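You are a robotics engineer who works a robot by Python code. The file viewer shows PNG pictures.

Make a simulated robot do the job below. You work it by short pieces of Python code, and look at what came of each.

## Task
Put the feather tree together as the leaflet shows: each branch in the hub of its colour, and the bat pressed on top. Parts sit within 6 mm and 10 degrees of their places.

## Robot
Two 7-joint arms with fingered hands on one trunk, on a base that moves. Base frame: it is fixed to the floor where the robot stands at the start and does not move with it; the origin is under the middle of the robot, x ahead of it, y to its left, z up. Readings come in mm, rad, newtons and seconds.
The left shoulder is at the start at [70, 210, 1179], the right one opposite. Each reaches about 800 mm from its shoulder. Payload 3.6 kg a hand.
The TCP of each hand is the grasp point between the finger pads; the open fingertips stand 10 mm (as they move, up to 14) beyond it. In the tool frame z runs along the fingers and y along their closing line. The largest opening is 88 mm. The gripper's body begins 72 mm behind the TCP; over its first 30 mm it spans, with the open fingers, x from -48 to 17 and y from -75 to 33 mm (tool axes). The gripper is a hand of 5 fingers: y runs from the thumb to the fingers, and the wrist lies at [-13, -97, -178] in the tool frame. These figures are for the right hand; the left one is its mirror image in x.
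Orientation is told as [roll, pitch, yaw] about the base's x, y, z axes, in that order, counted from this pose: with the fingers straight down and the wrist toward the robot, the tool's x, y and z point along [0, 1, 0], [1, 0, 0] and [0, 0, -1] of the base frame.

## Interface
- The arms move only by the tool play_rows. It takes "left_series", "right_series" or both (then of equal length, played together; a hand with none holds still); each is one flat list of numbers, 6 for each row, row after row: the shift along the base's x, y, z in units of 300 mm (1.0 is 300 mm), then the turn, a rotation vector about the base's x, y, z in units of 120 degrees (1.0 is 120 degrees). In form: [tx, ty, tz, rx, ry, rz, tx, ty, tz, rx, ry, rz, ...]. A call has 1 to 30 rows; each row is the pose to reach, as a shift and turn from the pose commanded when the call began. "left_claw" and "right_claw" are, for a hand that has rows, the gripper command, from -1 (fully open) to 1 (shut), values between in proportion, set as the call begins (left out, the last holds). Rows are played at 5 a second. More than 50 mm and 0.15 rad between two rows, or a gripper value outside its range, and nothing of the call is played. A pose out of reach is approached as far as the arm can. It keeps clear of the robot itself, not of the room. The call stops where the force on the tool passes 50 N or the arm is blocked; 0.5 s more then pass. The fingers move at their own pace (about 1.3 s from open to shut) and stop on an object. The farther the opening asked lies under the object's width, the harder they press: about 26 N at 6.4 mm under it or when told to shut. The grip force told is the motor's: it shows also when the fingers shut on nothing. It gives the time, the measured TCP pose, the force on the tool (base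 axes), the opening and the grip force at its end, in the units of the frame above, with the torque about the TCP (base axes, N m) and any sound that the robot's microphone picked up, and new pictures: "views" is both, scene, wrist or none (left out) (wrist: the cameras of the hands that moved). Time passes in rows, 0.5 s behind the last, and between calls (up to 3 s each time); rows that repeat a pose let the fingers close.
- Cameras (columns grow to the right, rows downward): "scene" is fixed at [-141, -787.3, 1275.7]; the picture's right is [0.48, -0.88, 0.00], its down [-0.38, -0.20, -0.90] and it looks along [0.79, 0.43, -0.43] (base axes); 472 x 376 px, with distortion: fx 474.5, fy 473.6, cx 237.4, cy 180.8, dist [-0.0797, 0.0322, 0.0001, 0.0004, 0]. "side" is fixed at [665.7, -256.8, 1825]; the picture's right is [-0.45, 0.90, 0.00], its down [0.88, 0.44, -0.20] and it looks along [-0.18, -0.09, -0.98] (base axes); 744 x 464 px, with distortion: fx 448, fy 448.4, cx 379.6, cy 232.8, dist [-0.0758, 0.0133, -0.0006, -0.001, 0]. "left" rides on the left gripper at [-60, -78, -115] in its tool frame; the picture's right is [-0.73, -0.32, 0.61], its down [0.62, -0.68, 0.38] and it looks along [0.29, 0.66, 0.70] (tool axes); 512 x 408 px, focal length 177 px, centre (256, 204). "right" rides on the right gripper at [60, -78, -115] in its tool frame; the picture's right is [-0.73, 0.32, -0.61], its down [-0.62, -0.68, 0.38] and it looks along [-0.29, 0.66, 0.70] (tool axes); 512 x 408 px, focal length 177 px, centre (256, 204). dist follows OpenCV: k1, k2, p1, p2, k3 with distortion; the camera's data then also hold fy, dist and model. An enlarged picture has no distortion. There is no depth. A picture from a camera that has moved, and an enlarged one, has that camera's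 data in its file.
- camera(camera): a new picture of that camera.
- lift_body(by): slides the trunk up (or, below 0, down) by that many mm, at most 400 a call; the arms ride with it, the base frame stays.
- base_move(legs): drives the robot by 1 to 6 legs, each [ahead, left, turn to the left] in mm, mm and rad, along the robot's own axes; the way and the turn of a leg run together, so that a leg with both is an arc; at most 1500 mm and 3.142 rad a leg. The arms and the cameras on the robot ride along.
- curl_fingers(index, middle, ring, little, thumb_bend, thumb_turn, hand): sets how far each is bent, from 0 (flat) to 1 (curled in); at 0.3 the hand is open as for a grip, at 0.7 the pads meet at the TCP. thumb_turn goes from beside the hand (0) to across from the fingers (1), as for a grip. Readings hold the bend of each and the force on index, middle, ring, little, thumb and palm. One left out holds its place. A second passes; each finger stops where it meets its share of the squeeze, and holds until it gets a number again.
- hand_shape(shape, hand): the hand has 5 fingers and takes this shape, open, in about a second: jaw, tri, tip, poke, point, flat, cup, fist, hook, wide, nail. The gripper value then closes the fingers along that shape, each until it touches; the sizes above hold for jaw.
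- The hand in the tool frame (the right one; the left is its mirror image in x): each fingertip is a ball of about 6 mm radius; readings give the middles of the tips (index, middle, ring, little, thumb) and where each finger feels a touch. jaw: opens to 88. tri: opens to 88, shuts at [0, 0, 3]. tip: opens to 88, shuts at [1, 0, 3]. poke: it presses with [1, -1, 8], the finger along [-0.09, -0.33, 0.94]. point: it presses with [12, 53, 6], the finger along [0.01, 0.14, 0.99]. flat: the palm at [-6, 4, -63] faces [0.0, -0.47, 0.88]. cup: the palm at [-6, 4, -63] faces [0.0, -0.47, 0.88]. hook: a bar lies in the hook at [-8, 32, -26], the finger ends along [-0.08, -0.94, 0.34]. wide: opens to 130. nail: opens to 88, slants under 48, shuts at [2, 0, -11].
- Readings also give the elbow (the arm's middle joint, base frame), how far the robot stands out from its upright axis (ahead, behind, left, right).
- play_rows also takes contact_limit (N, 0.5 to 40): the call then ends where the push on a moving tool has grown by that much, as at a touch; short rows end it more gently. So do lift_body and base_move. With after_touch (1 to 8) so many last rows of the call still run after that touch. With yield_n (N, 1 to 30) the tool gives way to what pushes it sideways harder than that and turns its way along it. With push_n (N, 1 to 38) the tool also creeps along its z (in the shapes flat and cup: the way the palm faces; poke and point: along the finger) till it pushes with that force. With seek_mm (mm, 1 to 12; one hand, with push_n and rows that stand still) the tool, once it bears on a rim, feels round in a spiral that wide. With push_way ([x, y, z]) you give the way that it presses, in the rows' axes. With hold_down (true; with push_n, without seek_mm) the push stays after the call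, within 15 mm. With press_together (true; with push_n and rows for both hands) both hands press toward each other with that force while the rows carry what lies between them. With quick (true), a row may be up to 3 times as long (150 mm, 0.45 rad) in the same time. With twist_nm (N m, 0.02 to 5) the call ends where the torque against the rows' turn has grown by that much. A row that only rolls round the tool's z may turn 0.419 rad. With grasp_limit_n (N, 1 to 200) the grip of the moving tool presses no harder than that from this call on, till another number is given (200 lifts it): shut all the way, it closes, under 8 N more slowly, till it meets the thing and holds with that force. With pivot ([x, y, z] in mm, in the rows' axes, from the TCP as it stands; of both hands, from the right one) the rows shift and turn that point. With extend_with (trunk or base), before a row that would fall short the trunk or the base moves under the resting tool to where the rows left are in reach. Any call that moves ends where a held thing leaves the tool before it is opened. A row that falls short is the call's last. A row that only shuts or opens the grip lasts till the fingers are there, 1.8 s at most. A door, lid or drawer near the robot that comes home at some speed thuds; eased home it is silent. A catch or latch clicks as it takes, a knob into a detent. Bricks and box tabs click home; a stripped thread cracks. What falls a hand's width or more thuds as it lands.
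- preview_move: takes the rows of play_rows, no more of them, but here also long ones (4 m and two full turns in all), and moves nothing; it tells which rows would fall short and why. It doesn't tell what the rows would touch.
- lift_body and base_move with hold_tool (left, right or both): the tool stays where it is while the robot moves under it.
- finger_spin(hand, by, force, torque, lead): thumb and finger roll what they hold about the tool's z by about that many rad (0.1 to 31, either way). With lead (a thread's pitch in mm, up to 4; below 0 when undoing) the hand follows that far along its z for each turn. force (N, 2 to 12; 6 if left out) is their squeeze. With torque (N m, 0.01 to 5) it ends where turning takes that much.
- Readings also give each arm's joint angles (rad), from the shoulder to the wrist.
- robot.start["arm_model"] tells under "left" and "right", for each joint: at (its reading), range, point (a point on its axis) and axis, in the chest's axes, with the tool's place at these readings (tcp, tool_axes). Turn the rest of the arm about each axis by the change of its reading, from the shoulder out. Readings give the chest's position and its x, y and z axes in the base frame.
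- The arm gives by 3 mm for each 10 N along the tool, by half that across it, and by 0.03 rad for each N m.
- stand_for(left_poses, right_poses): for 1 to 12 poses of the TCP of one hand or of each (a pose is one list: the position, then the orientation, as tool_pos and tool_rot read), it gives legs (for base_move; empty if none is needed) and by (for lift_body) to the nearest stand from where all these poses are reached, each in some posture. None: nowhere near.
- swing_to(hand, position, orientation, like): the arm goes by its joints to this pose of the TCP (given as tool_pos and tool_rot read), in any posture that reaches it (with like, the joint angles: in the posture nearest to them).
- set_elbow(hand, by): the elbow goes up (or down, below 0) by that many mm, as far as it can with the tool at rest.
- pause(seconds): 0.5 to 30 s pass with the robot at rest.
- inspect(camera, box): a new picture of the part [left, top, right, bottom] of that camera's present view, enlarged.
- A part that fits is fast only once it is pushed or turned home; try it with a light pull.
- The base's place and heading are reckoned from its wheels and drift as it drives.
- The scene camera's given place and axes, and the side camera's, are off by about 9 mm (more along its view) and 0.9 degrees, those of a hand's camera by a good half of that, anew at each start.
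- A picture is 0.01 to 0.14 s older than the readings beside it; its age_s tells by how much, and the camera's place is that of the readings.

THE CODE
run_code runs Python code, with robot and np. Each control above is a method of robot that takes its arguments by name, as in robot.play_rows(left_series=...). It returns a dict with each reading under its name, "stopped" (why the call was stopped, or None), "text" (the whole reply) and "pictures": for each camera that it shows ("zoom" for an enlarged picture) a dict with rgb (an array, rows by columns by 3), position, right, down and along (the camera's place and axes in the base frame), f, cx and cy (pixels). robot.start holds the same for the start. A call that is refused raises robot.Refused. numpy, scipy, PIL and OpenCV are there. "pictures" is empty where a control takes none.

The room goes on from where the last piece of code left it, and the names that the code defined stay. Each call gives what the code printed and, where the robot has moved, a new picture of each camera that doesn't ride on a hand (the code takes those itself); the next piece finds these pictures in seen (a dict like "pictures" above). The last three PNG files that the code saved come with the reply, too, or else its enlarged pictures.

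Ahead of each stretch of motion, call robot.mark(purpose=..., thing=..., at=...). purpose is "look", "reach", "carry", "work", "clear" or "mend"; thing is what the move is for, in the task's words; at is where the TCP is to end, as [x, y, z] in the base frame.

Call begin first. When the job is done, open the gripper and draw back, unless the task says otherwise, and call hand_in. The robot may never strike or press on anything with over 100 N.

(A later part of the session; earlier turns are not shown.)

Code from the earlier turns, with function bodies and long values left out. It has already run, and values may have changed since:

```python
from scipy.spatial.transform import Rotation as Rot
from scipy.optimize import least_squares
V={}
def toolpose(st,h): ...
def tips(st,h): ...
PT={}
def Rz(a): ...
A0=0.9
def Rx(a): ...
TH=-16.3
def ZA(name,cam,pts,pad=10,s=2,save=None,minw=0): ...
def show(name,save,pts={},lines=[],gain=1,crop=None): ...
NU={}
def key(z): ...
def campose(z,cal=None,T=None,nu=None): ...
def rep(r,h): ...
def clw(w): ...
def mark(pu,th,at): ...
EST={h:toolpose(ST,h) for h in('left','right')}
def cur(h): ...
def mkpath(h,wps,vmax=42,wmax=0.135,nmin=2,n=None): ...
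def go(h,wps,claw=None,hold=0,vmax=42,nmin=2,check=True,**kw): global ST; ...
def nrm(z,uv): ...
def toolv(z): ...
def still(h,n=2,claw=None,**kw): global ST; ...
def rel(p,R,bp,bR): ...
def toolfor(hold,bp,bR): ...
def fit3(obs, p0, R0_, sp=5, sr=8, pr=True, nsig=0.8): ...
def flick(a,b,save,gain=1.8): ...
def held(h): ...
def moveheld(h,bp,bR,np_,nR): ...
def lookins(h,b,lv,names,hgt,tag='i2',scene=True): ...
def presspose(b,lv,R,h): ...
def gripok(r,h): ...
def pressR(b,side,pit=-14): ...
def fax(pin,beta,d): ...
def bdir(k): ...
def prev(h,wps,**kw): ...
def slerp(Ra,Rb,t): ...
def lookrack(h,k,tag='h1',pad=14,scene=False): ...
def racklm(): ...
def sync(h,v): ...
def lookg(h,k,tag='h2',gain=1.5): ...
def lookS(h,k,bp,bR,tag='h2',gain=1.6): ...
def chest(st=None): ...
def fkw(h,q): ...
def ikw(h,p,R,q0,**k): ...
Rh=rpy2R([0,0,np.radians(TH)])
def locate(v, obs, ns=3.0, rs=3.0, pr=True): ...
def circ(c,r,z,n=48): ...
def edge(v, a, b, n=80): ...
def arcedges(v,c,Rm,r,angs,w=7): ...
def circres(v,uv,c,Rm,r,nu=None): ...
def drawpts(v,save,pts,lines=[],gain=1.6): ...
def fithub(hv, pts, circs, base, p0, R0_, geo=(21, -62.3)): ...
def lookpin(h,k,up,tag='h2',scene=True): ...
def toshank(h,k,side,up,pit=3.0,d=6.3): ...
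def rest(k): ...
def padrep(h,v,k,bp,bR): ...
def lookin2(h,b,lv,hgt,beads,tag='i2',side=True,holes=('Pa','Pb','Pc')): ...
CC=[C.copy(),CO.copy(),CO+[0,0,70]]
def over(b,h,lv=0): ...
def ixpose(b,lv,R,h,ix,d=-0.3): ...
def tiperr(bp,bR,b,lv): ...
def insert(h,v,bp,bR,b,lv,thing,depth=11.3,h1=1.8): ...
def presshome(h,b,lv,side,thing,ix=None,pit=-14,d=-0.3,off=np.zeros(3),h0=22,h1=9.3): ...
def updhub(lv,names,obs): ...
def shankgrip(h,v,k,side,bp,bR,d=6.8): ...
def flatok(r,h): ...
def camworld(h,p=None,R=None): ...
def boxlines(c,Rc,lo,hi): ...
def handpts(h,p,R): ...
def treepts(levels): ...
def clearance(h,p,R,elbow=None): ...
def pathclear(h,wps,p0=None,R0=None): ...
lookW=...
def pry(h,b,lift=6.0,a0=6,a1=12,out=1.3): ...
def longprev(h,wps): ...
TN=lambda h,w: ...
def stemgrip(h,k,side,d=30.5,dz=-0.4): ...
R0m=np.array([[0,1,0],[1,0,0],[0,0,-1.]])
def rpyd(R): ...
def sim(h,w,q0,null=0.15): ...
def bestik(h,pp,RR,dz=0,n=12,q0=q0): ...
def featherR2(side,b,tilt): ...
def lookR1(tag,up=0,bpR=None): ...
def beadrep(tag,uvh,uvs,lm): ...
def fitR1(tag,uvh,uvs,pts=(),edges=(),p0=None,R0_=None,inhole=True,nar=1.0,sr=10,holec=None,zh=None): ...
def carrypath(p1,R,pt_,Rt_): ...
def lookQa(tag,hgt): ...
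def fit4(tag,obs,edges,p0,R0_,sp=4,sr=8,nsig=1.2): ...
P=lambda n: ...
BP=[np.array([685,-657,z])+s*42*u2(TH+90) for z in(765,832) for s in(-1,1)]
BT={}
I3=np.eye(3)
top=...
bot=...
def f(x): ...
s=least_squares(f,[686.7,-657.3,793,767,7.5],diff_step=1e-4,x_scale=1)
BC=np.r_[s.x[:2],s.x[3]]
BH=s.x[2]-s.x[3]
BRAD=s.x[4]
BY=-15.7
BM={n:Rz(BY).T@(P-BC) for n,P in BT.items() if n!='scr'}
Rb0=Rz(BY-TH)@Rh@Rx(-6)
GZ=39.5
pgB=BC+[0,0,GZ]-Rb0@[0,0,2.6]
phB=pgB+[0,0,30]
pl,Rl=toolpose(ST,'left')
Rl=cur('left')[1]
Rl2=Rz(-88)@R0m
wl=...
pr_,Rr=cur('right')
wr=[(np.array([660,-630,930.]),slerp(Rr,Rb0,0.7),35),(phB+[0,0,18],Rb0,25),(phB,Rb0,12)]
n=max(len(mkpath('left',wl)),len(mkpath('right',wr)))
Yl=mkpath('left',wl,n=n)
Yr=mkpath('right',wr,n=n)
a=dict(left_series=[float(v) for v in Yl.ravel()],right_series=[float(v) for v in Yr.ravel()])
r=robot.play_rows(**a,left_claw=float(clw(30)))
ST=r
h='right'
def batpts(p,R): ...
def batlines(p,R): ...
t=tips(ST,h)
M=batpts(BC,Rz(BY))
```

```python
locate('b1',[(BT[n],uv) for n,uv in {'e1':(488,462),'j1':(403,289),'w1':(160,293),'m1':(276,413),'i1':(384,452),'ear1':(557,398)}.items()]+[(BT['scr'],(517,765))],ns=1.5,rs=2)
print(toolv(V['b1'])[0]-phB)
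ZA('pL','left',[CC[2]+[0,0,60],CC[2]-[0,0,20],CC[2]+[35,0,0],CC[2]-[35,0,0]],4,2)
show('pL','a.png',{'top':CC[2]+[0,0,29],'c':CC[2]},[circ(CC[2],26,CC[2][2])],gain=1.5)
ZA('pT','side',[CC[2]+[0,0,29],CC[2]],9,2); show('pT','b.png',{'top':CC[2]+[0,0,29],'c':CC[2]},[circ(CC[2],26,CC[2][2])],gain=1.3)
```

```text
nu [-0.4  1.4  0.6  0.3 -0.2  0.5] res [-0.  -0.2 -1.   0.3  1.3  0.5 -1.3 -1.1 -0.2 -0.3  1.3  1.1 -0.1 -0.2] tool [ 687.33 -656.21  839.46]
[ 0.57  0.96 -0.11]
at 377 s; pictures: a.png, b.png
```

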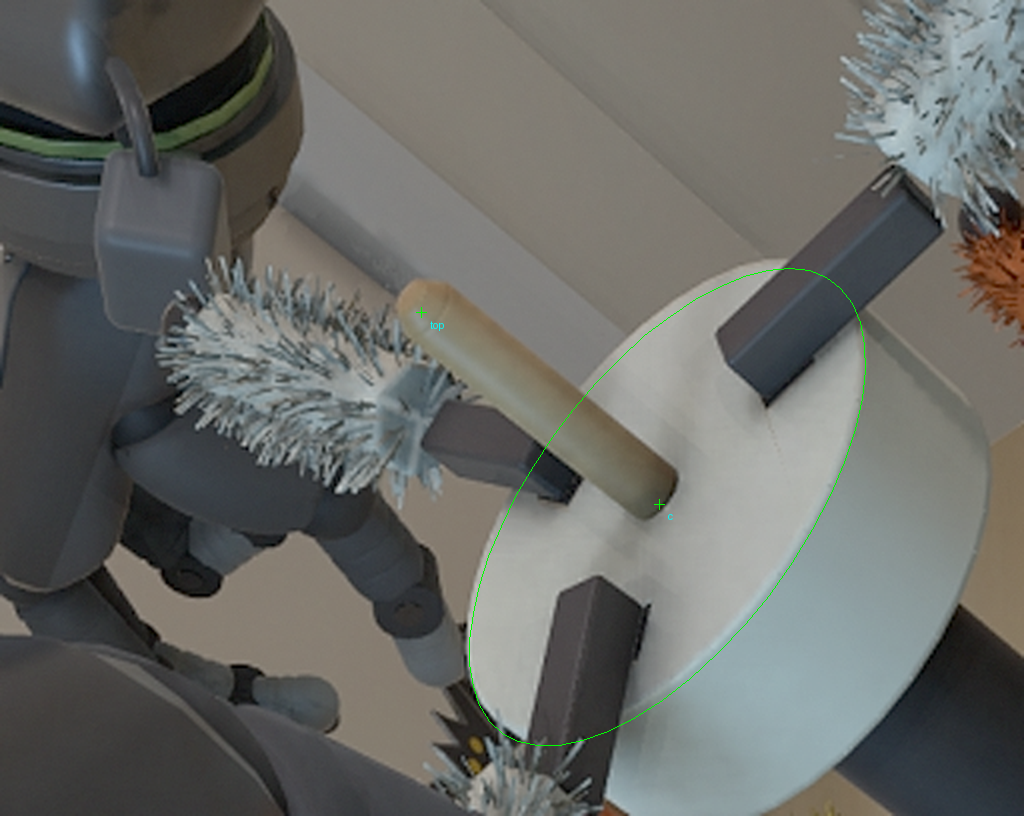

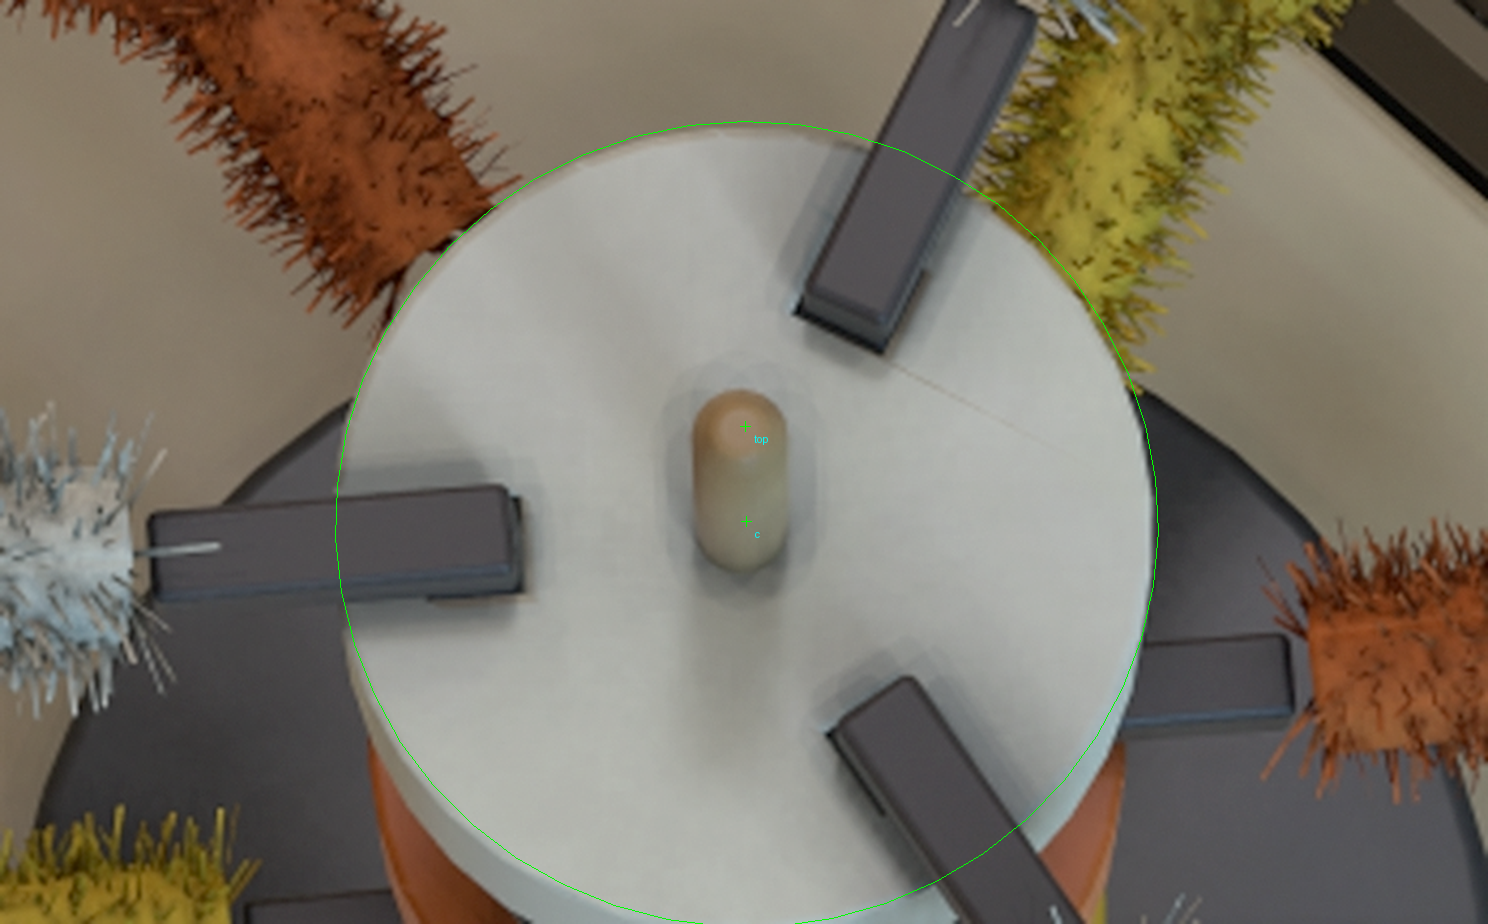

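```python
sync(h,'b1'); off=cur(h)[0]-np.array(ST[h+'_tool_pos']); mark('reach','bat',pgB)
r=go(h,[(pgB+[0,0,10],Rb0,12),(pgB,Rb0,6)],claw=clw(14))
e=np.array(r[h+'_tool_pos'])+off-pgB; print('landed',Rz(BY).T@e)
t=tips(ST,h); M=batpts(BC,Rz(BY))
ZA('b2',h,list(M.values())+[BC,t[0],t[1],t[4]],10,2); show('b2','a.png',M,batlines(BC,Rz(BY)),gain=1.6)
```

```text
right t 378.6 pos [ 686.5 -656.1  812.5] rot [  0.3  -6.1 -15.8] F [0.4, -0.6, -0.7] Tq [-0.01, -0.01, 0.04] w 13.6 g 0.0 ff [0.0, 0.1, 0.1, 0.0, 0.0, 0.0] q [1.456, 0.459, -2.122, 0.955, 1.082, -0.436, 1.066]  
   > right joints allow a turn about the tool's z of: [1.047, 0.0]
   rows 5 reading-target [-0.3  1.1  2.9] [ 0.25 -0.15  0.01]
landed [-0.75  1.1   0.19]
at 379 s; pictures: scene, side, a.png
```

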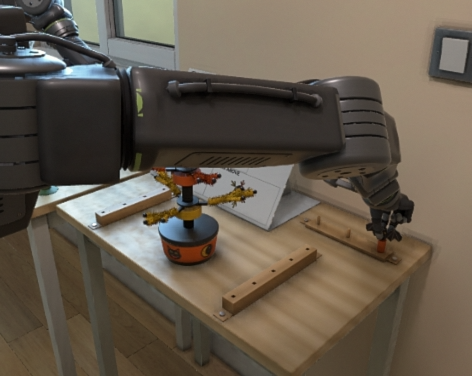

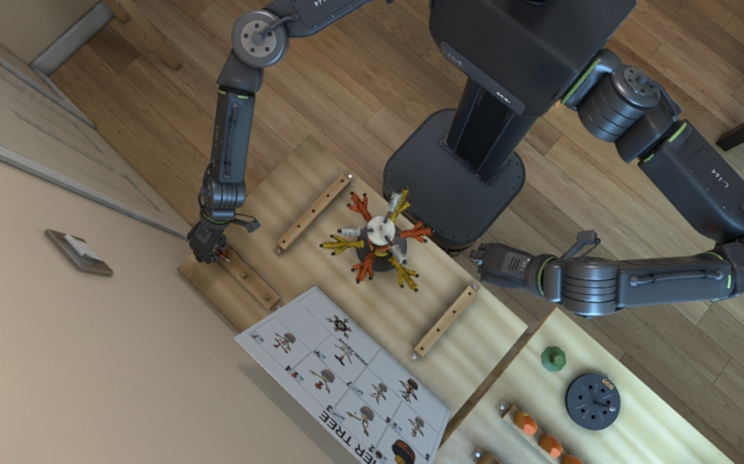

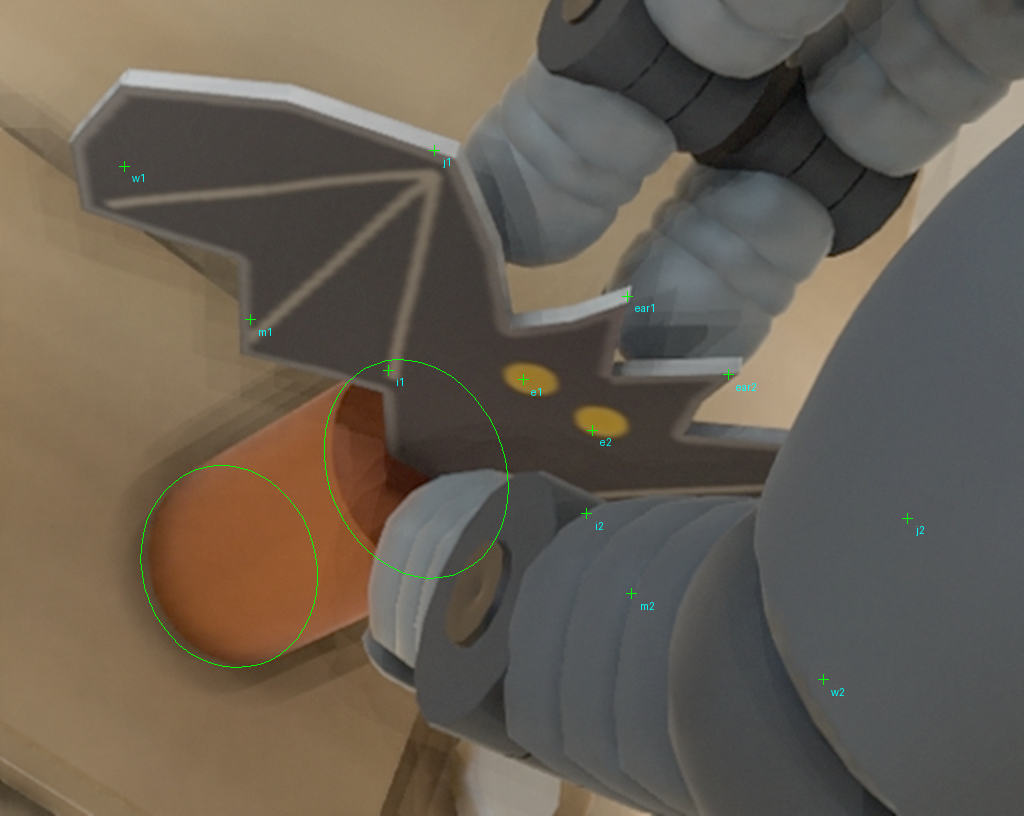

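```python
ZA('b2s','scene',BP,6,2); show('b2s','b.png',M|{'I':t[0],'M':t[1],'T':t[4]},batlines(BC,Rz(BY)),gain=1.6)
ZA('b2t','side',BP,6,2); show('b2t','c.png',M,batlines(BC,Rz(BY)),gain=1.6)
print(ST['right_fingertips'])
```

```text
[[8.5, 14.0, 2.3], [-7.1, 13.8, 3.1], [-19.9, -5.4, -45.9], [-30.0, -6.8, -52.6], [0.1, -13.8, 2.8]]
at 379 s; pictures: b.png, c.png
```

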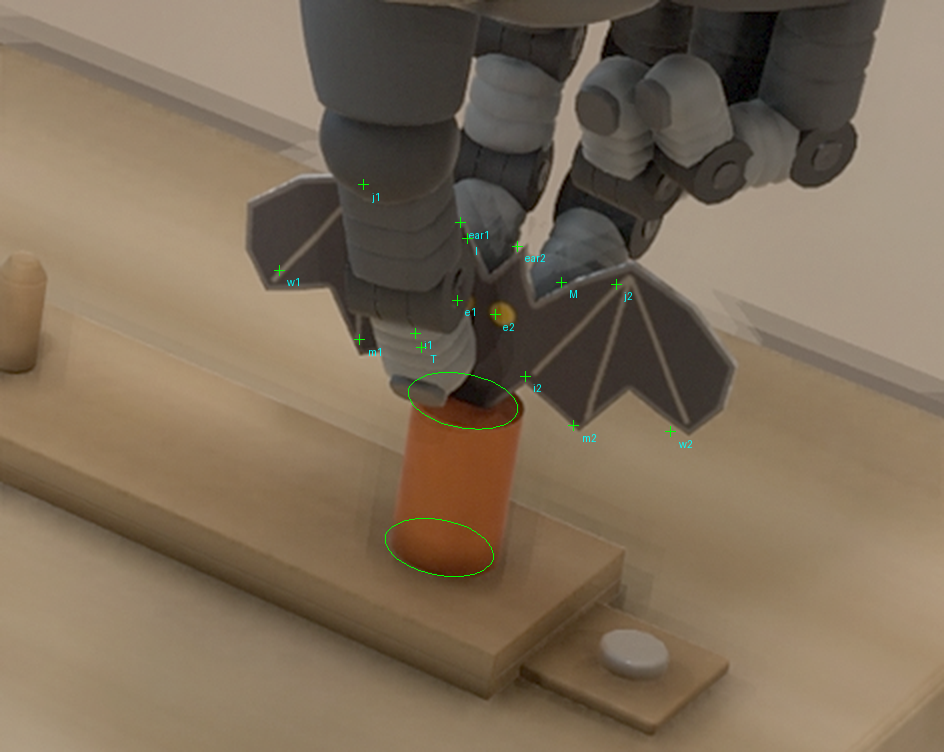

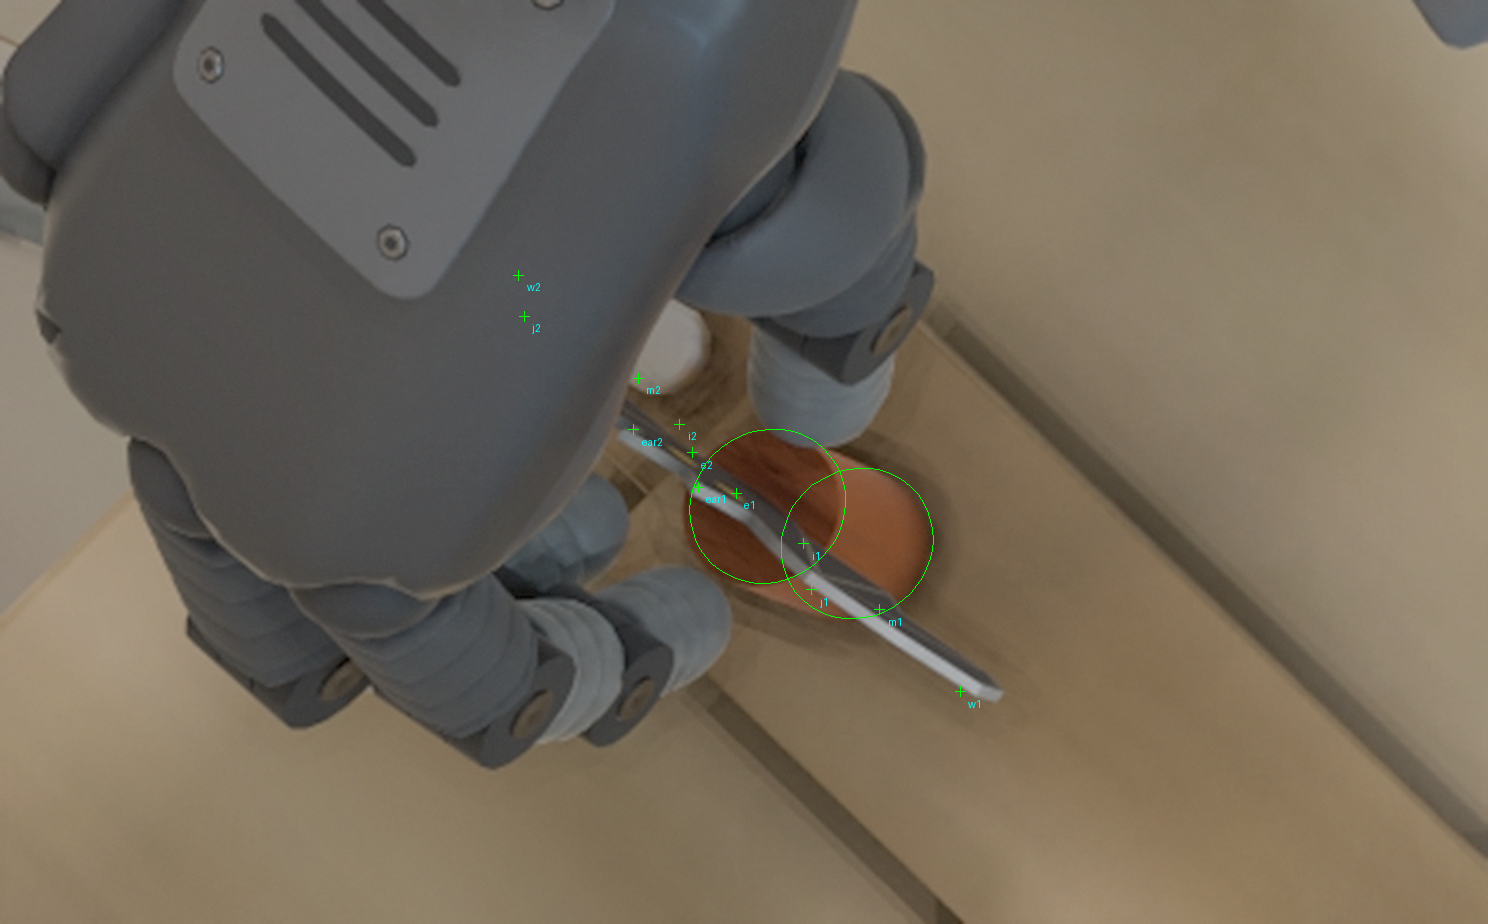

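```python
r=still(h,3,claw=1,grasp_limit_n=18); print(flatok(r,h))
t=tips(ST,h)
ZA('b3',h,list(M.values())+[BC,t[0],t[1],t[4]],10,2); show('b3','a.png',M,batlines(BC,Rz(BY)),gain=1.6)
ZA('b3s','scene',BP,6,2); show('b3s','b.png',M,batlines(BC,Rz(BY)),gain=1.6)
ZA('b3t','side',BP,6,1); show('b3t','c.png',M,batlines(BC,Rz(BY)),gain=1.6)
```

```text
right t 380.3 pos [ 686.5 -655.8  812.4] rot [  0.3  -6.1 -15.7] F [0.0, 0.5, -0.3] Tq [0.04, -0.01, -0.02] w 0.3 g 17.8 ff [9.6, 8.0, 0.1, 0.0, 16.0, 0.0] q [1.456, 0.459, -2.122, 0.956, 1.082, -0.436, 1.068]  
   > right joints allow a turn about the tool's z of: [1.047, 0.0]
   tips [[2.6, 4.8, 3.1], [-6.6, 2.0, 3.3], [-20.7, -6.2, -50.7], [-29.8, -6.8, -55.5], [1.7, -5.4, 2.1]] touch [[3.7, 2.6, 1.8], [-6.1, -1.1, 1.6], None, None, [-0.3, -0.7, 1.8]] meanF [0.06, -0.06, 0.22]
touch-tip [[1.1, -2.2, -1.3], [0.5, -3.1, -1.7], [-2.0, 4.7, -0.3]]
False
at 380 s; pictures: scene, side, a.png, b.png, c.png
```

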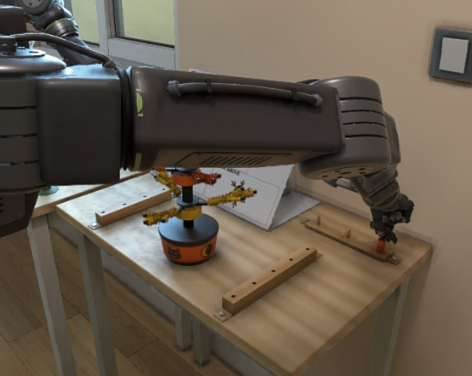

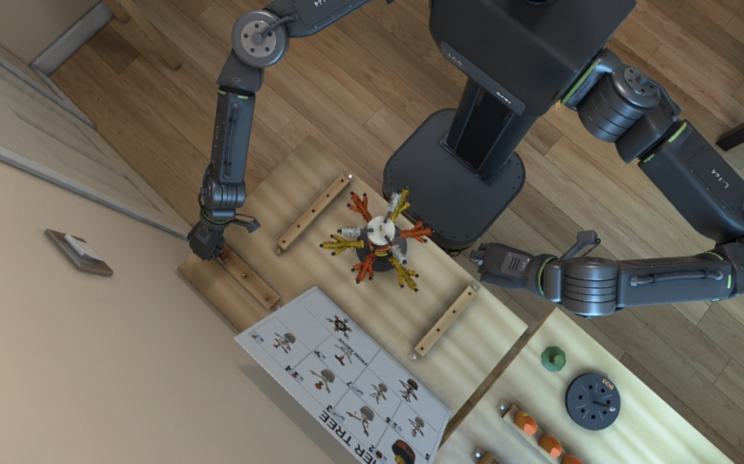

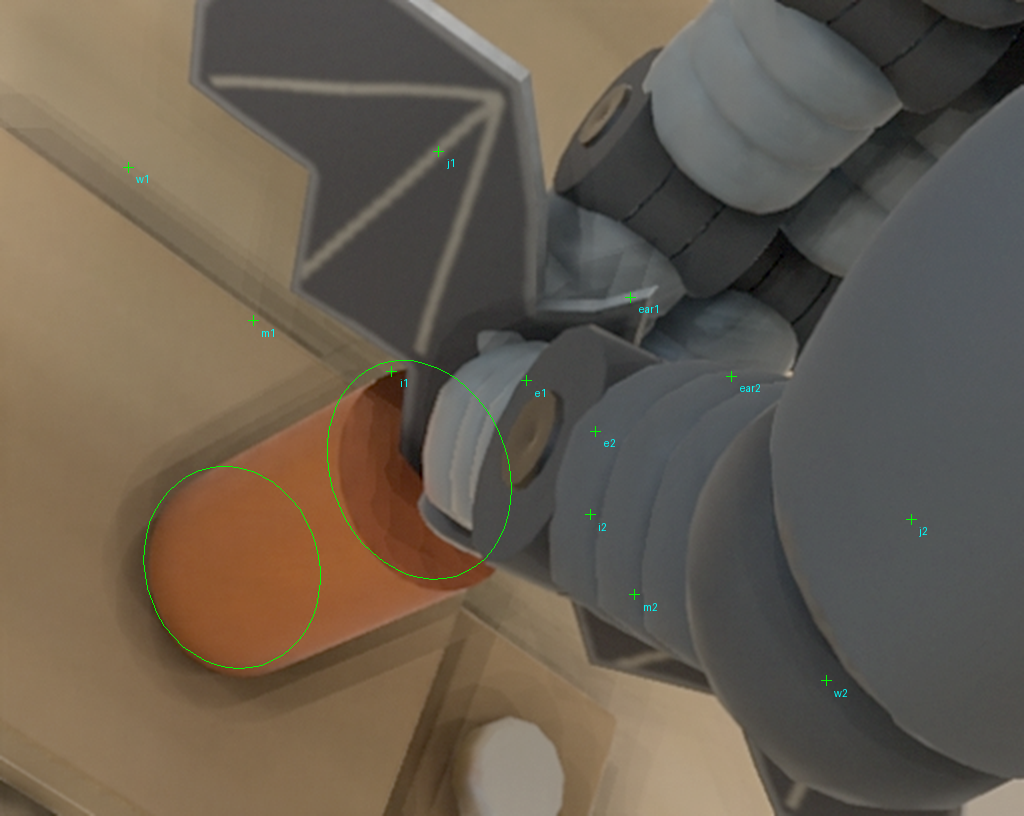

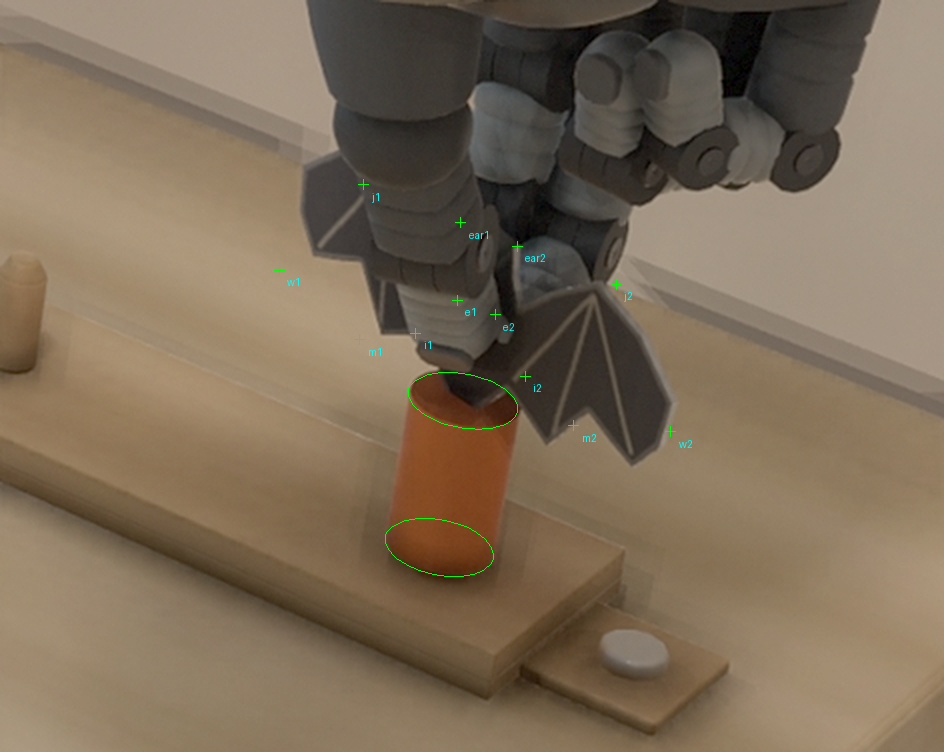

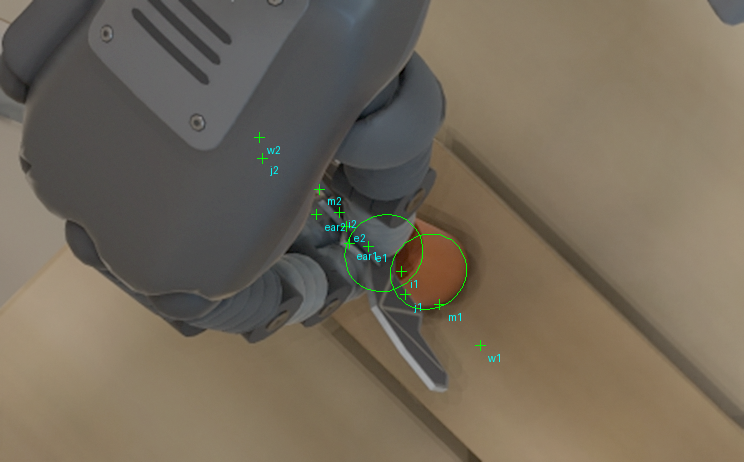

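```python
BMs={n:np.array([-0.95,np.sign(v[1])*0.5*(abs(BM[n[:-1]+'1'][1])+abs(BM[n[:-1]+'2'][1]))-0.15,0.5*(BM[n[:-1]+'1'][2]+BM[n[:-1]+'2'][2])]) for n,v in BM.items()}
def fitbat(tags,obs,circs,sil,p0,R0_,lm=(),sp=4,sr=12,nsig=1.3):
    ks=[key(V[v]) for v in tags]
    def pose(x): return p0+x[:3],R0_@Rot.from_rotvec(x[3:6],degrees=True).as_matrix()
    def f(x):
        p,R=pose(x); nu=dict(NU); r=[x[:3]/sp,x[3:6]/sr]
        for i,kk in enumerate(ks): nu[kk]=x[6+6*i:12+6*i]*[1,1,1,.001,.001,.001]; r.append(x[6+6*i:12+6*i]/[nsig,nsig,nsig,2,2,2])
        for v,m,uv in obs:
            c,Rc=campose(V[v],None,None,nu); q=(p+R@BMs[m]-c)@Rc; r.append((q[:2]-nrm(V[v],uv)*q[2])/0.3)
        for v,P,uv in lm:
            c,Rc=campose(V[v],None,None,nu); q=(P-c)@Rc; r.append((q[:2]-nrm(V[v],uv)*q[2])/0.2)
        for v,z,uv in circs: r.append(circres(v,uv,p+R@[0,0,z],R,BRAD,nu)/0.25)
        for v,uvs in sil:
            c,Rc=campose(V[v],None,None,nu)
            for uv in uvs:
                d=Rc@np.r_[nrm(V[v],uv),1]; n=np.cross(d,R[:,2]); r.append([(abs((p-c)@n/np.linalg.norm(n))-BRAD)/0.2])
        return np.concatenate(r)
    s=least_squares(f,np.zeros(6+6*len(ks)),x_scale=1.0,max_nfev=40); p,R=pose(s.x)
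    for i,kk in enumerate(ks): NU[kk]=s.x[6+6*i:12+6*i]*[1,1,1,.001,.001,.001]
    print('bottom',p,'ypr',Rot.from_matrix(R).as_euler('ZYX',degrees=True),'axis',R[:,2].round(3),'nu',s.x[6:].round(1),'sd',np.sqrt(np.diag(np.linalg.inv(s.jac.T@s.jac)))[:6],'\n res',s.fun[6+6*len(ks):].round(1)); return p,R
obs=[('b3',n,uv) for n,uv in {'w1':(212,80),'j1':(499,97),'m1':(305,274),'i1':(423,352),'w2':(792,803),'m2':(622,666)}.items()]+[('b3s',n,uv) for n,uv in {'w1':(319,247),'m1':(384,327),'j2':(594,294),'w2':(632,455),'m2':(553,433),'i2':(521,372)}.items()]
bp,bR=fitbat(['b3'],obs,[],[('b3',[(250,450),(370,383),(300,657),(440,596)]),('b3s',[(405,415),(388,530),(516,430),(498,545)])],BC,Rz(BY-20),lm=[('b3',BT['scr'],(517,768))])
print(bp-BC); sync(h,'b3'); p,R=cur(h); HOLD=rel(p,R,bp,bR); print(HOLD[0])
show('b3','a.png',{n:bp+bR@v for n,v in BMs.items()},batlines(bp,bR),gain=1.6)
PEG=CC[2]+np.array([0.3,-0.2,0]); RB=Rz(A0)
pt_,Rt_=toolfor(HOLD,PEG+[0,0,29+7],RB); print(pt_,rpyd(Rt_))
longprev('right',[(p+[0,0,40],R),(np.array([620,-540,1040.]),slerp(R,Rt_,0.5)),(pt_+[10,-20,15],Rt_),(pt_,Rt_),(pt_-[0,0,36],Rt_)])
```

```text
bottom [ 685.89 -657.65  769.01] ypr [-32.37  -0.37   0.75] axis [-0.01 -0.01  1.  ] nu [ 0.3  0.3 -0.3 -1.  -1.1  0.4] sd [0.27 0.12 0.21 0.23 0.4  0.32] 
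 res [ 0.9 -0.1  0.3  0.  -0.3  0.3 -0.1 -0.8  1.7 -0.9 -1.  -1.2  0.2 -0.5 -1.3 -2.  -0.1  0.8 -0.1 -2.3 -0.2  1.5 -3.1  3.7 -1.5  0.7 -0.   0.2 -0.3
 -0.8  1.4  0.1 -0.9  0.5]
[-1.13 -0.41  1.53]
[-0.5  -5.12 41.84]
[ 510.13 -325.11 1082.71] [-0.6 -5.4 17.8]
every row is in reach
at 380 s; pictures: scene, side, a.png
```

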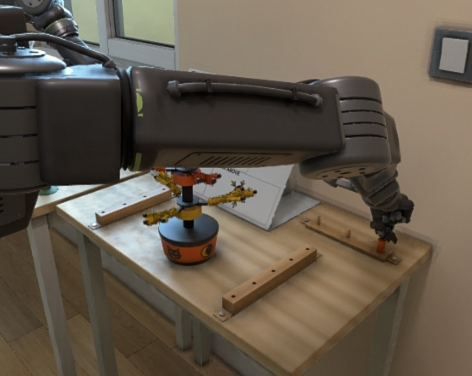

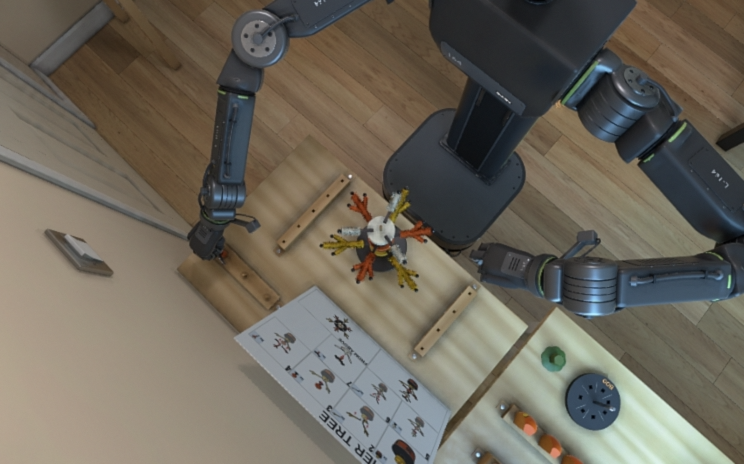

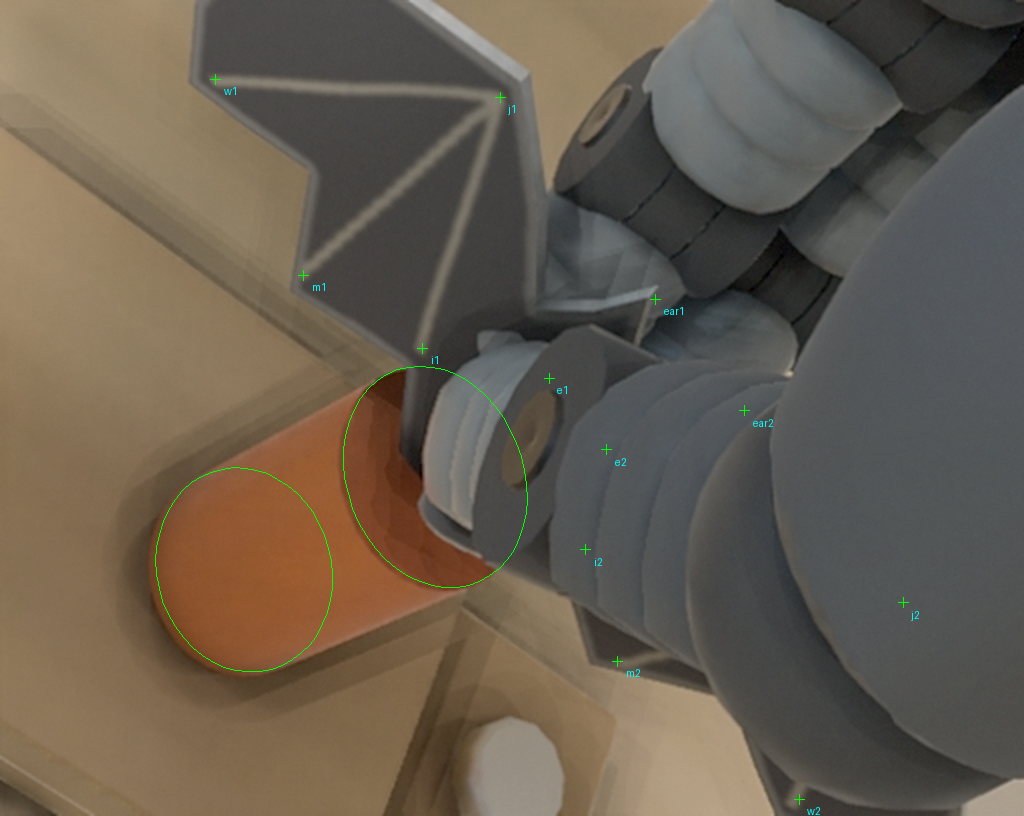

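```python
mark('carry','bat',pt_-[0,0,29])
r=go(h,[(p+[0.5,0.2,28],R,8)],contact_limit=8); print(flatok(r,h),r['right_fingertips'])
p,R=cur(h); bq,bRq=p+R@HOLD[0],R@HOLD[1]; t=tips(ST,h); Mq={n:bq+bRq@v for n,v in BMs.items()}
ZA('b4',h,list(Mq.values())+[bq,BC,BT['scr']],10,2); show('b4','a.png',Mq,batlines(bq,bRq),gain=1.6)
ZA('b4s','scene',list(Mq.values())+[bq,BC,BT['scr']],8,2); show('b4s','b.png',Mq,batlines(bq,bRq),gain=1.6)
```

```text
right t 382.0 pos [ 685.8 -656.9  840.1] rot [  0.2  -6.1 -15.8] F [-0.9, 0.7, 0.1] Tq [0.01, 0.01, -0.01] w 0.3 g 18.2 ff [7.9, 8.9, 0.0, 0.1, 16.8, 0.0] q [1.527, 0.492, -2.142, 1.035, 1.1, -0.473, 1.073]  
   > right joints allow a turn about the tool's z of: [1.047, -0.175]
   rows 6 reading-target [-1.4  0.3  0.9] [ 0.14 -0.12  0.  ]
touch-tip [[-0.5, -2.3, -0.7], [0.7, -3.6, -2.2], [0.1, 4.4, -0.6]]
False [[7.0, 3.6, 3.2], [-7.5, 3.5, 5.1], [-21.1, -4.6, -54.5], [-30.3, -4.5, -59.4], [0.2, -6.7, 2.5]]
at 382 s; pictures: scene, side, a.png, b.png
```

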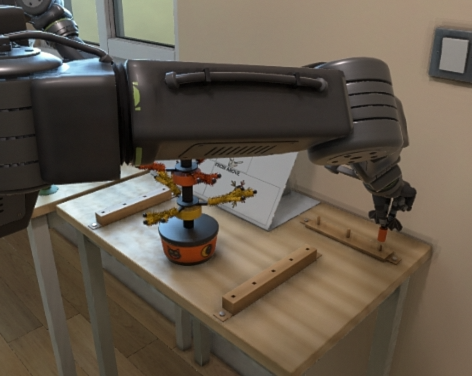

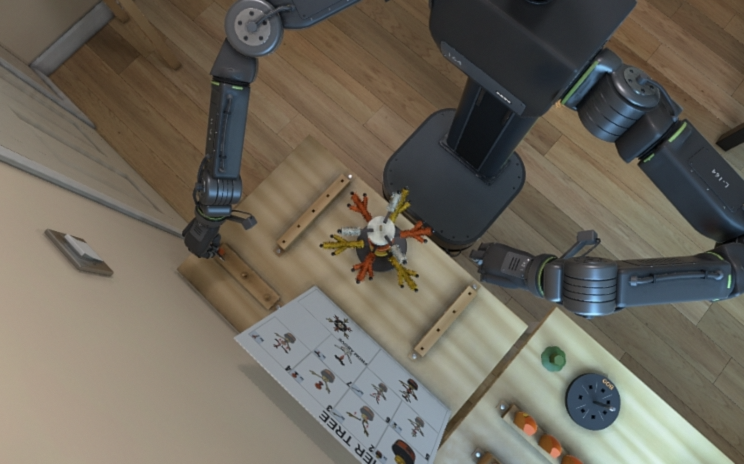

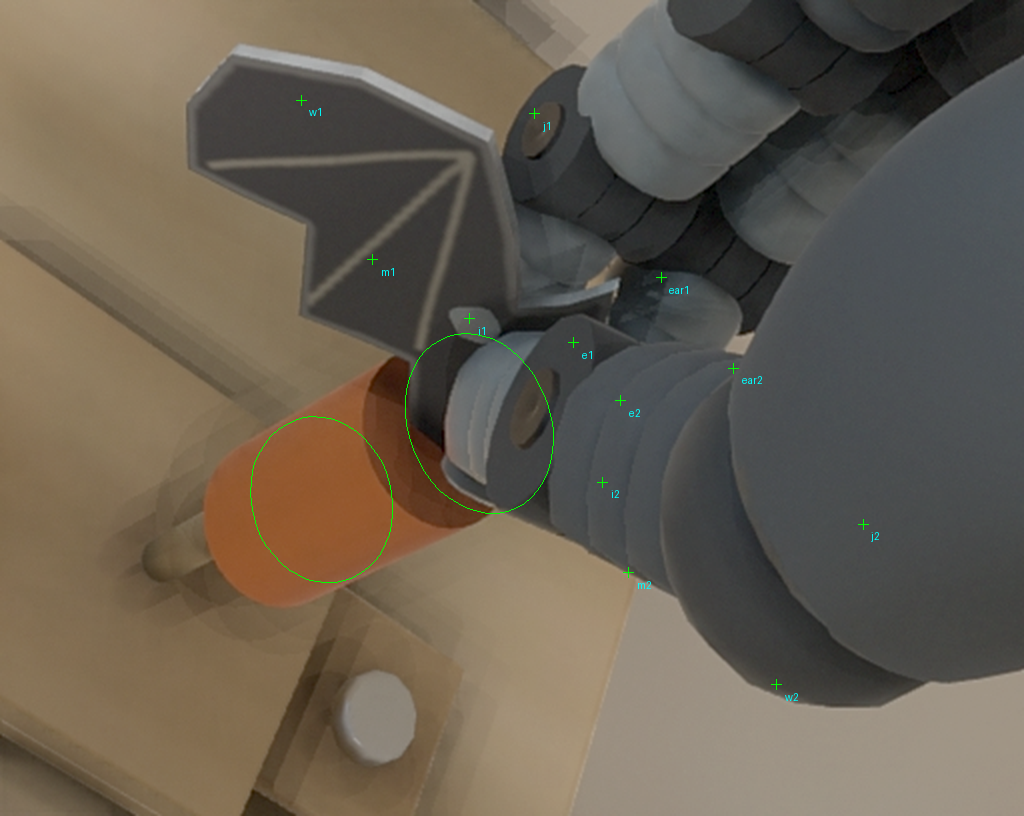

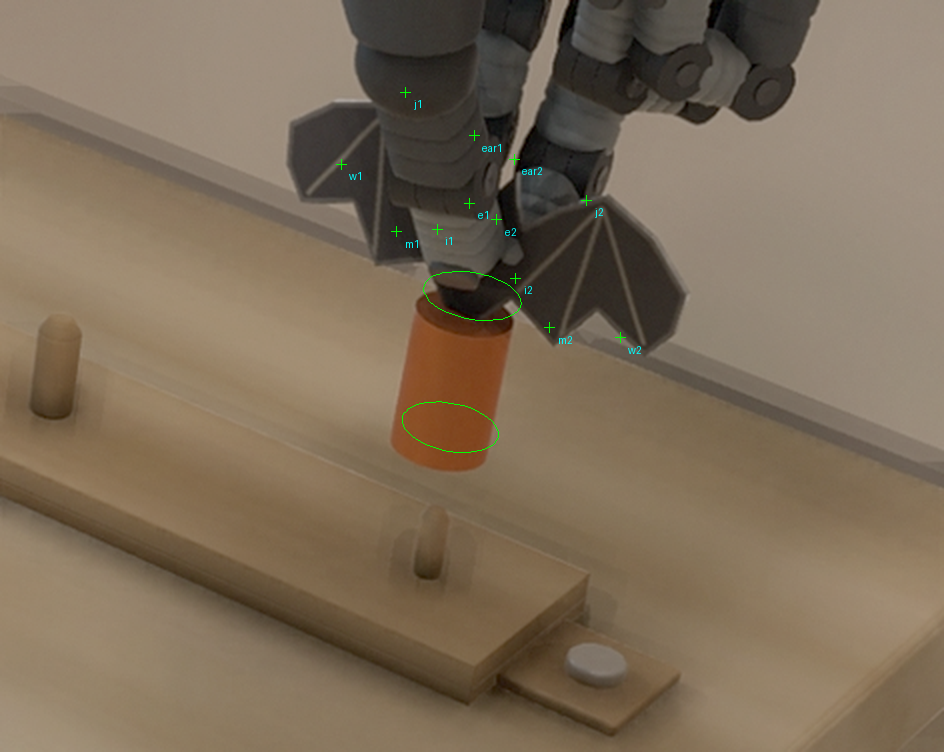

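```python
obs=[('b4',n,uv) for n,uv in {'w1':(210,165),'j1':(469,156),'m1':(311,301),'i1':(423,343),'ear1':(619,281)}.items()]+[('b4s',n,uv) for n,uv in {'w1':(308,192),'m1':(377,255),'j2':(603,207),'w2':(644,342),'m2':(561,335),'i2':(521,286)}.items()]
bp,bR=fitbat(['b4'],obs,[('b4',0,[(205,510),(225,570),(280,607)]),('b4s',0,[(405,460),(445,470),(475,467)])],[('b4',[(260,432),(370,372),(350,587),(440,543)]),('b4s',[(412,320),(393,430),(510,340),(489,445)])],bq-[0,0,3],Rz(BY),lm=[('b4',BT['scr'],(379,718))])
sync(h,'b4'); p,R=cur(h); HOLD=rel(p,R,bp,bR); print(HOLD[0])
tt=p+np.array(ST[h+'_fingertips'])@R.T
for i,n in((0,'I'),(1,'M'),(4,'T')): print(n,(bR.T@(tt[i]-bp)).round(1))
ZA('b5',h,list(Mq.values())+[bq,BC,BT['scr']],10,2); show('b5','a.png',{n:bp+bR@v for n,v in BMs.items()},batlines(bp,bR),gain=1.6)
ZA('b5s','scene',list(Mq.values())+[bq,BC,BT['scr']],8,2); show('b5s','b.png',{n:bp+bR@v for n,v in BMs.items()},batlines(bp,bR),gain=1.6)
```

```text
bottom [ 683.96 -656.46  794.26] ypr [-19.     2.6    0.54] axis [ 0.04 -0.02  1.  ] nu [ 0.9  1.   1.7  0.   0.8 -0.4] sd [0.26 0.11 0.2  0.18 0.36 0.42] 
 res [ 0.4 -0.3  0.4 -1.2 -0.6  0.7 -0.6  0.7  0.3  1.4  0.3  0.2 -0.8 -0.1  0.4 -0.6  0.3 -1.2 -0.6  0.8 -1.1  2.3  0.5 -0.2  0.6 -0.7 -0.2  2.1  0.3
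 -0.2  2.1 -0.6  1.4  1.3  1.  -0.8 -0.1  0. ]
[ 0.29 -7.53 42.27]
I [ 4.8  7.5 40.2]
M [ 5.8 -7.  38.5]
T [-5.1  0.1 39.5]
at 382 s; pictures: a.png, b.png
```

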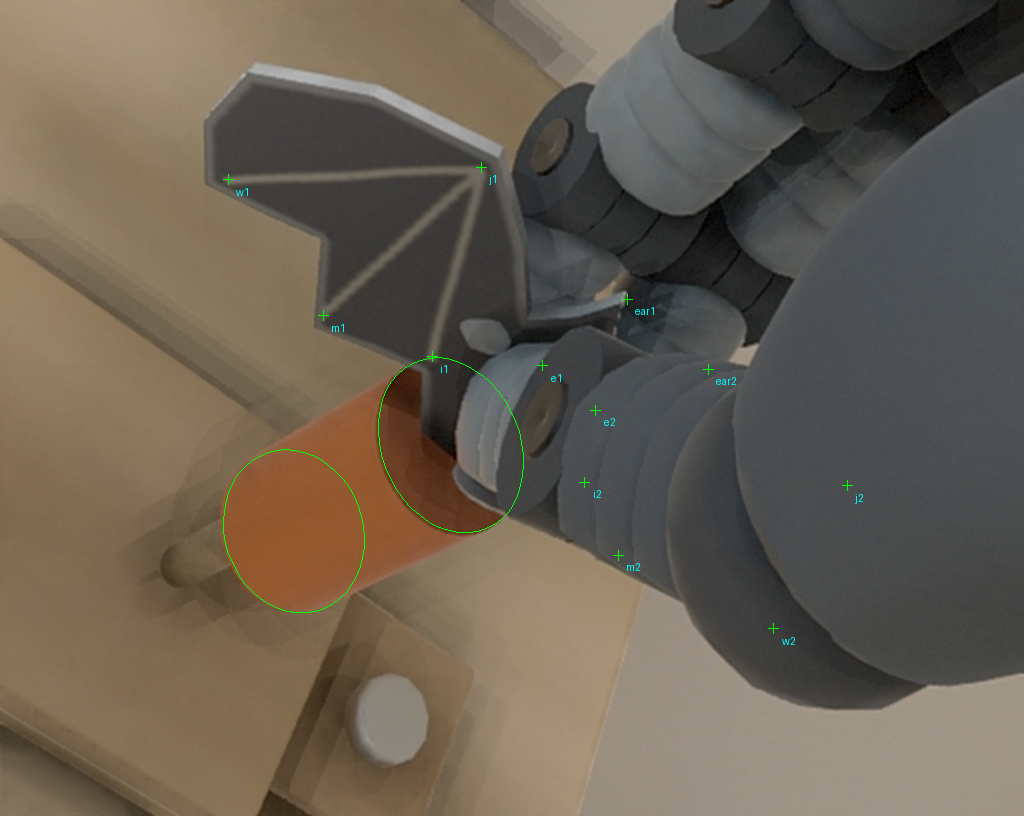

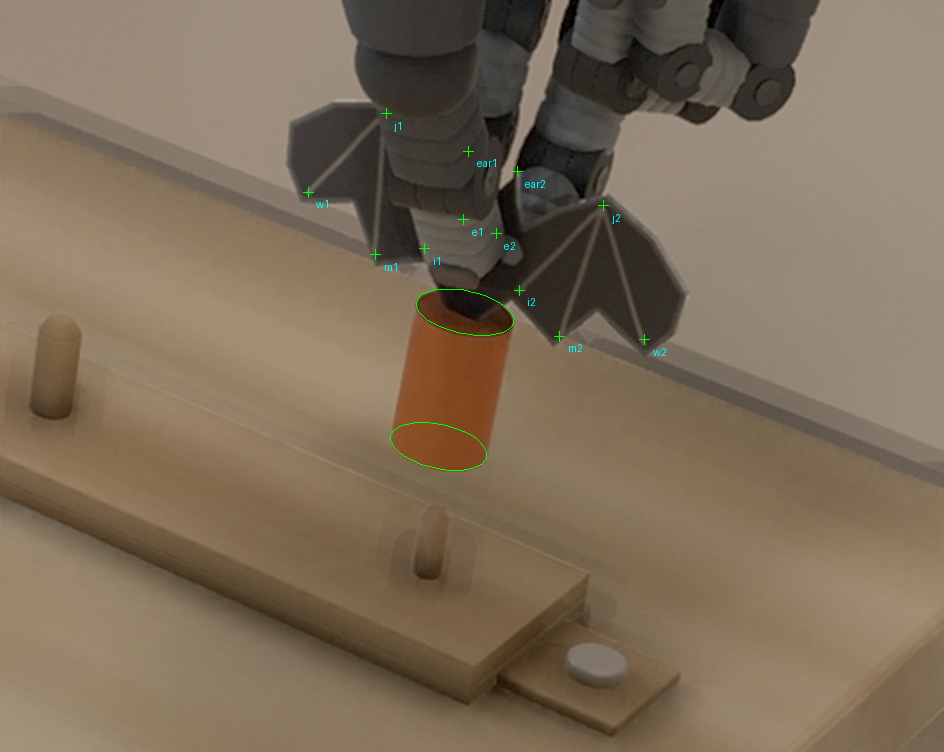

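```python
pt_,Rt_=toolfor(HOLD,PEG+[0,0,29+7],RB); print(pt_,rpyd(Rt_))
w=[(p+[-6,8,40],slerp(R,Rt_,0.08),25),(np.array([640,-570,1000.]),slerp(R,Rt_,0.45),42),(np.array([570,-440,1095.]),slerp(R,Rt_,0.85),42),(pt_+[4,-9,14],Rt_,25),(pt_,Rt_,9)]
print(pathclear(h,w))
mark('carry','bat',pt_-[0,0,29])
r=go(h,w); print(flatok(r,h),r['right_fingertips'],r['right_elbow'])
def lookbat(tag,bq,bRq):
    Mq={n:bq+bRq@v for n,v in BMs.items()}; top=PEG+[0,0,29]; L=batlines(bq,bRq)+[circ(PEG,2.9,PEG[2]),circ(PEG,1.6,PEG[2]+29)]
    ZA(tag,h,[Mq['w1'],Mq['j1'],Mq['ear1'],bq,PEG,PT['Qa'],PT['Qb'],PT['Qc']],10,2); show(tag,'a.png',Mq|{n:PT[n] for n in('Qa','Qb','Qc')},L,gain=1.5)
    ZA(tag+'s','scene',list(Mq.values())+[bq,PEG],4,2); show(tag+'s','b.png',Mq,L,gain=1.5)
    ZA(tag+'l','left',[Mq['j1'],Mq['j2'],bq,PEG,PEG+[20,0,0],PEG-[20,0,0]],3,2); show(tag+'l','c.png',Mq,L,gain=1.5)
bq,bRq=PEG+[0,0,36],RB
lookbat('c1',bq,bRq)
```

```text
[ 510.47 -326.05 1083.5 ] [-0.7 -8.6  4.5]
(np.float64(51.0), 'finger', 'peg', [510.0, -326.0, 1084.0])
right t 386.1 pos [ 509.4 -324.7 1087.6] rot [-0.5 -8.3  4.2] F [0.5, 0.8, 0.6] Tq [0.0, 0.03, -0.02] w 0.3 g 18.1 ff [7.2, 9.2, 0.0, 0.0, 16.4, 0.0] q [2.176, 0.344, -1.881, 2.119, 1.176, -1.117, 1.606]  
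   > right joints allow a turn about the tool's z of: [1.396, -2.443]
   rows 18 reading-target [-1.1  1.4  4.1] [ 0.16  0.27 -0.24]
touch-tip [[0.3, -3.5, 0.0], [-1.3, -2.1, -0.4], [0.2, 4.6, 0.5]]
True [[7.0, 3.6, 3.2], [-6.0, 2.7, 3.8], [-21.1, -4.6, -54.5], [-30.3, -4.5, -59.4], [-0.9, -6.2, 2.2]] [292.7, -611.3, 1336.0]
at 386 s; pictures: scene, side, a.png, b.png, c.png
```

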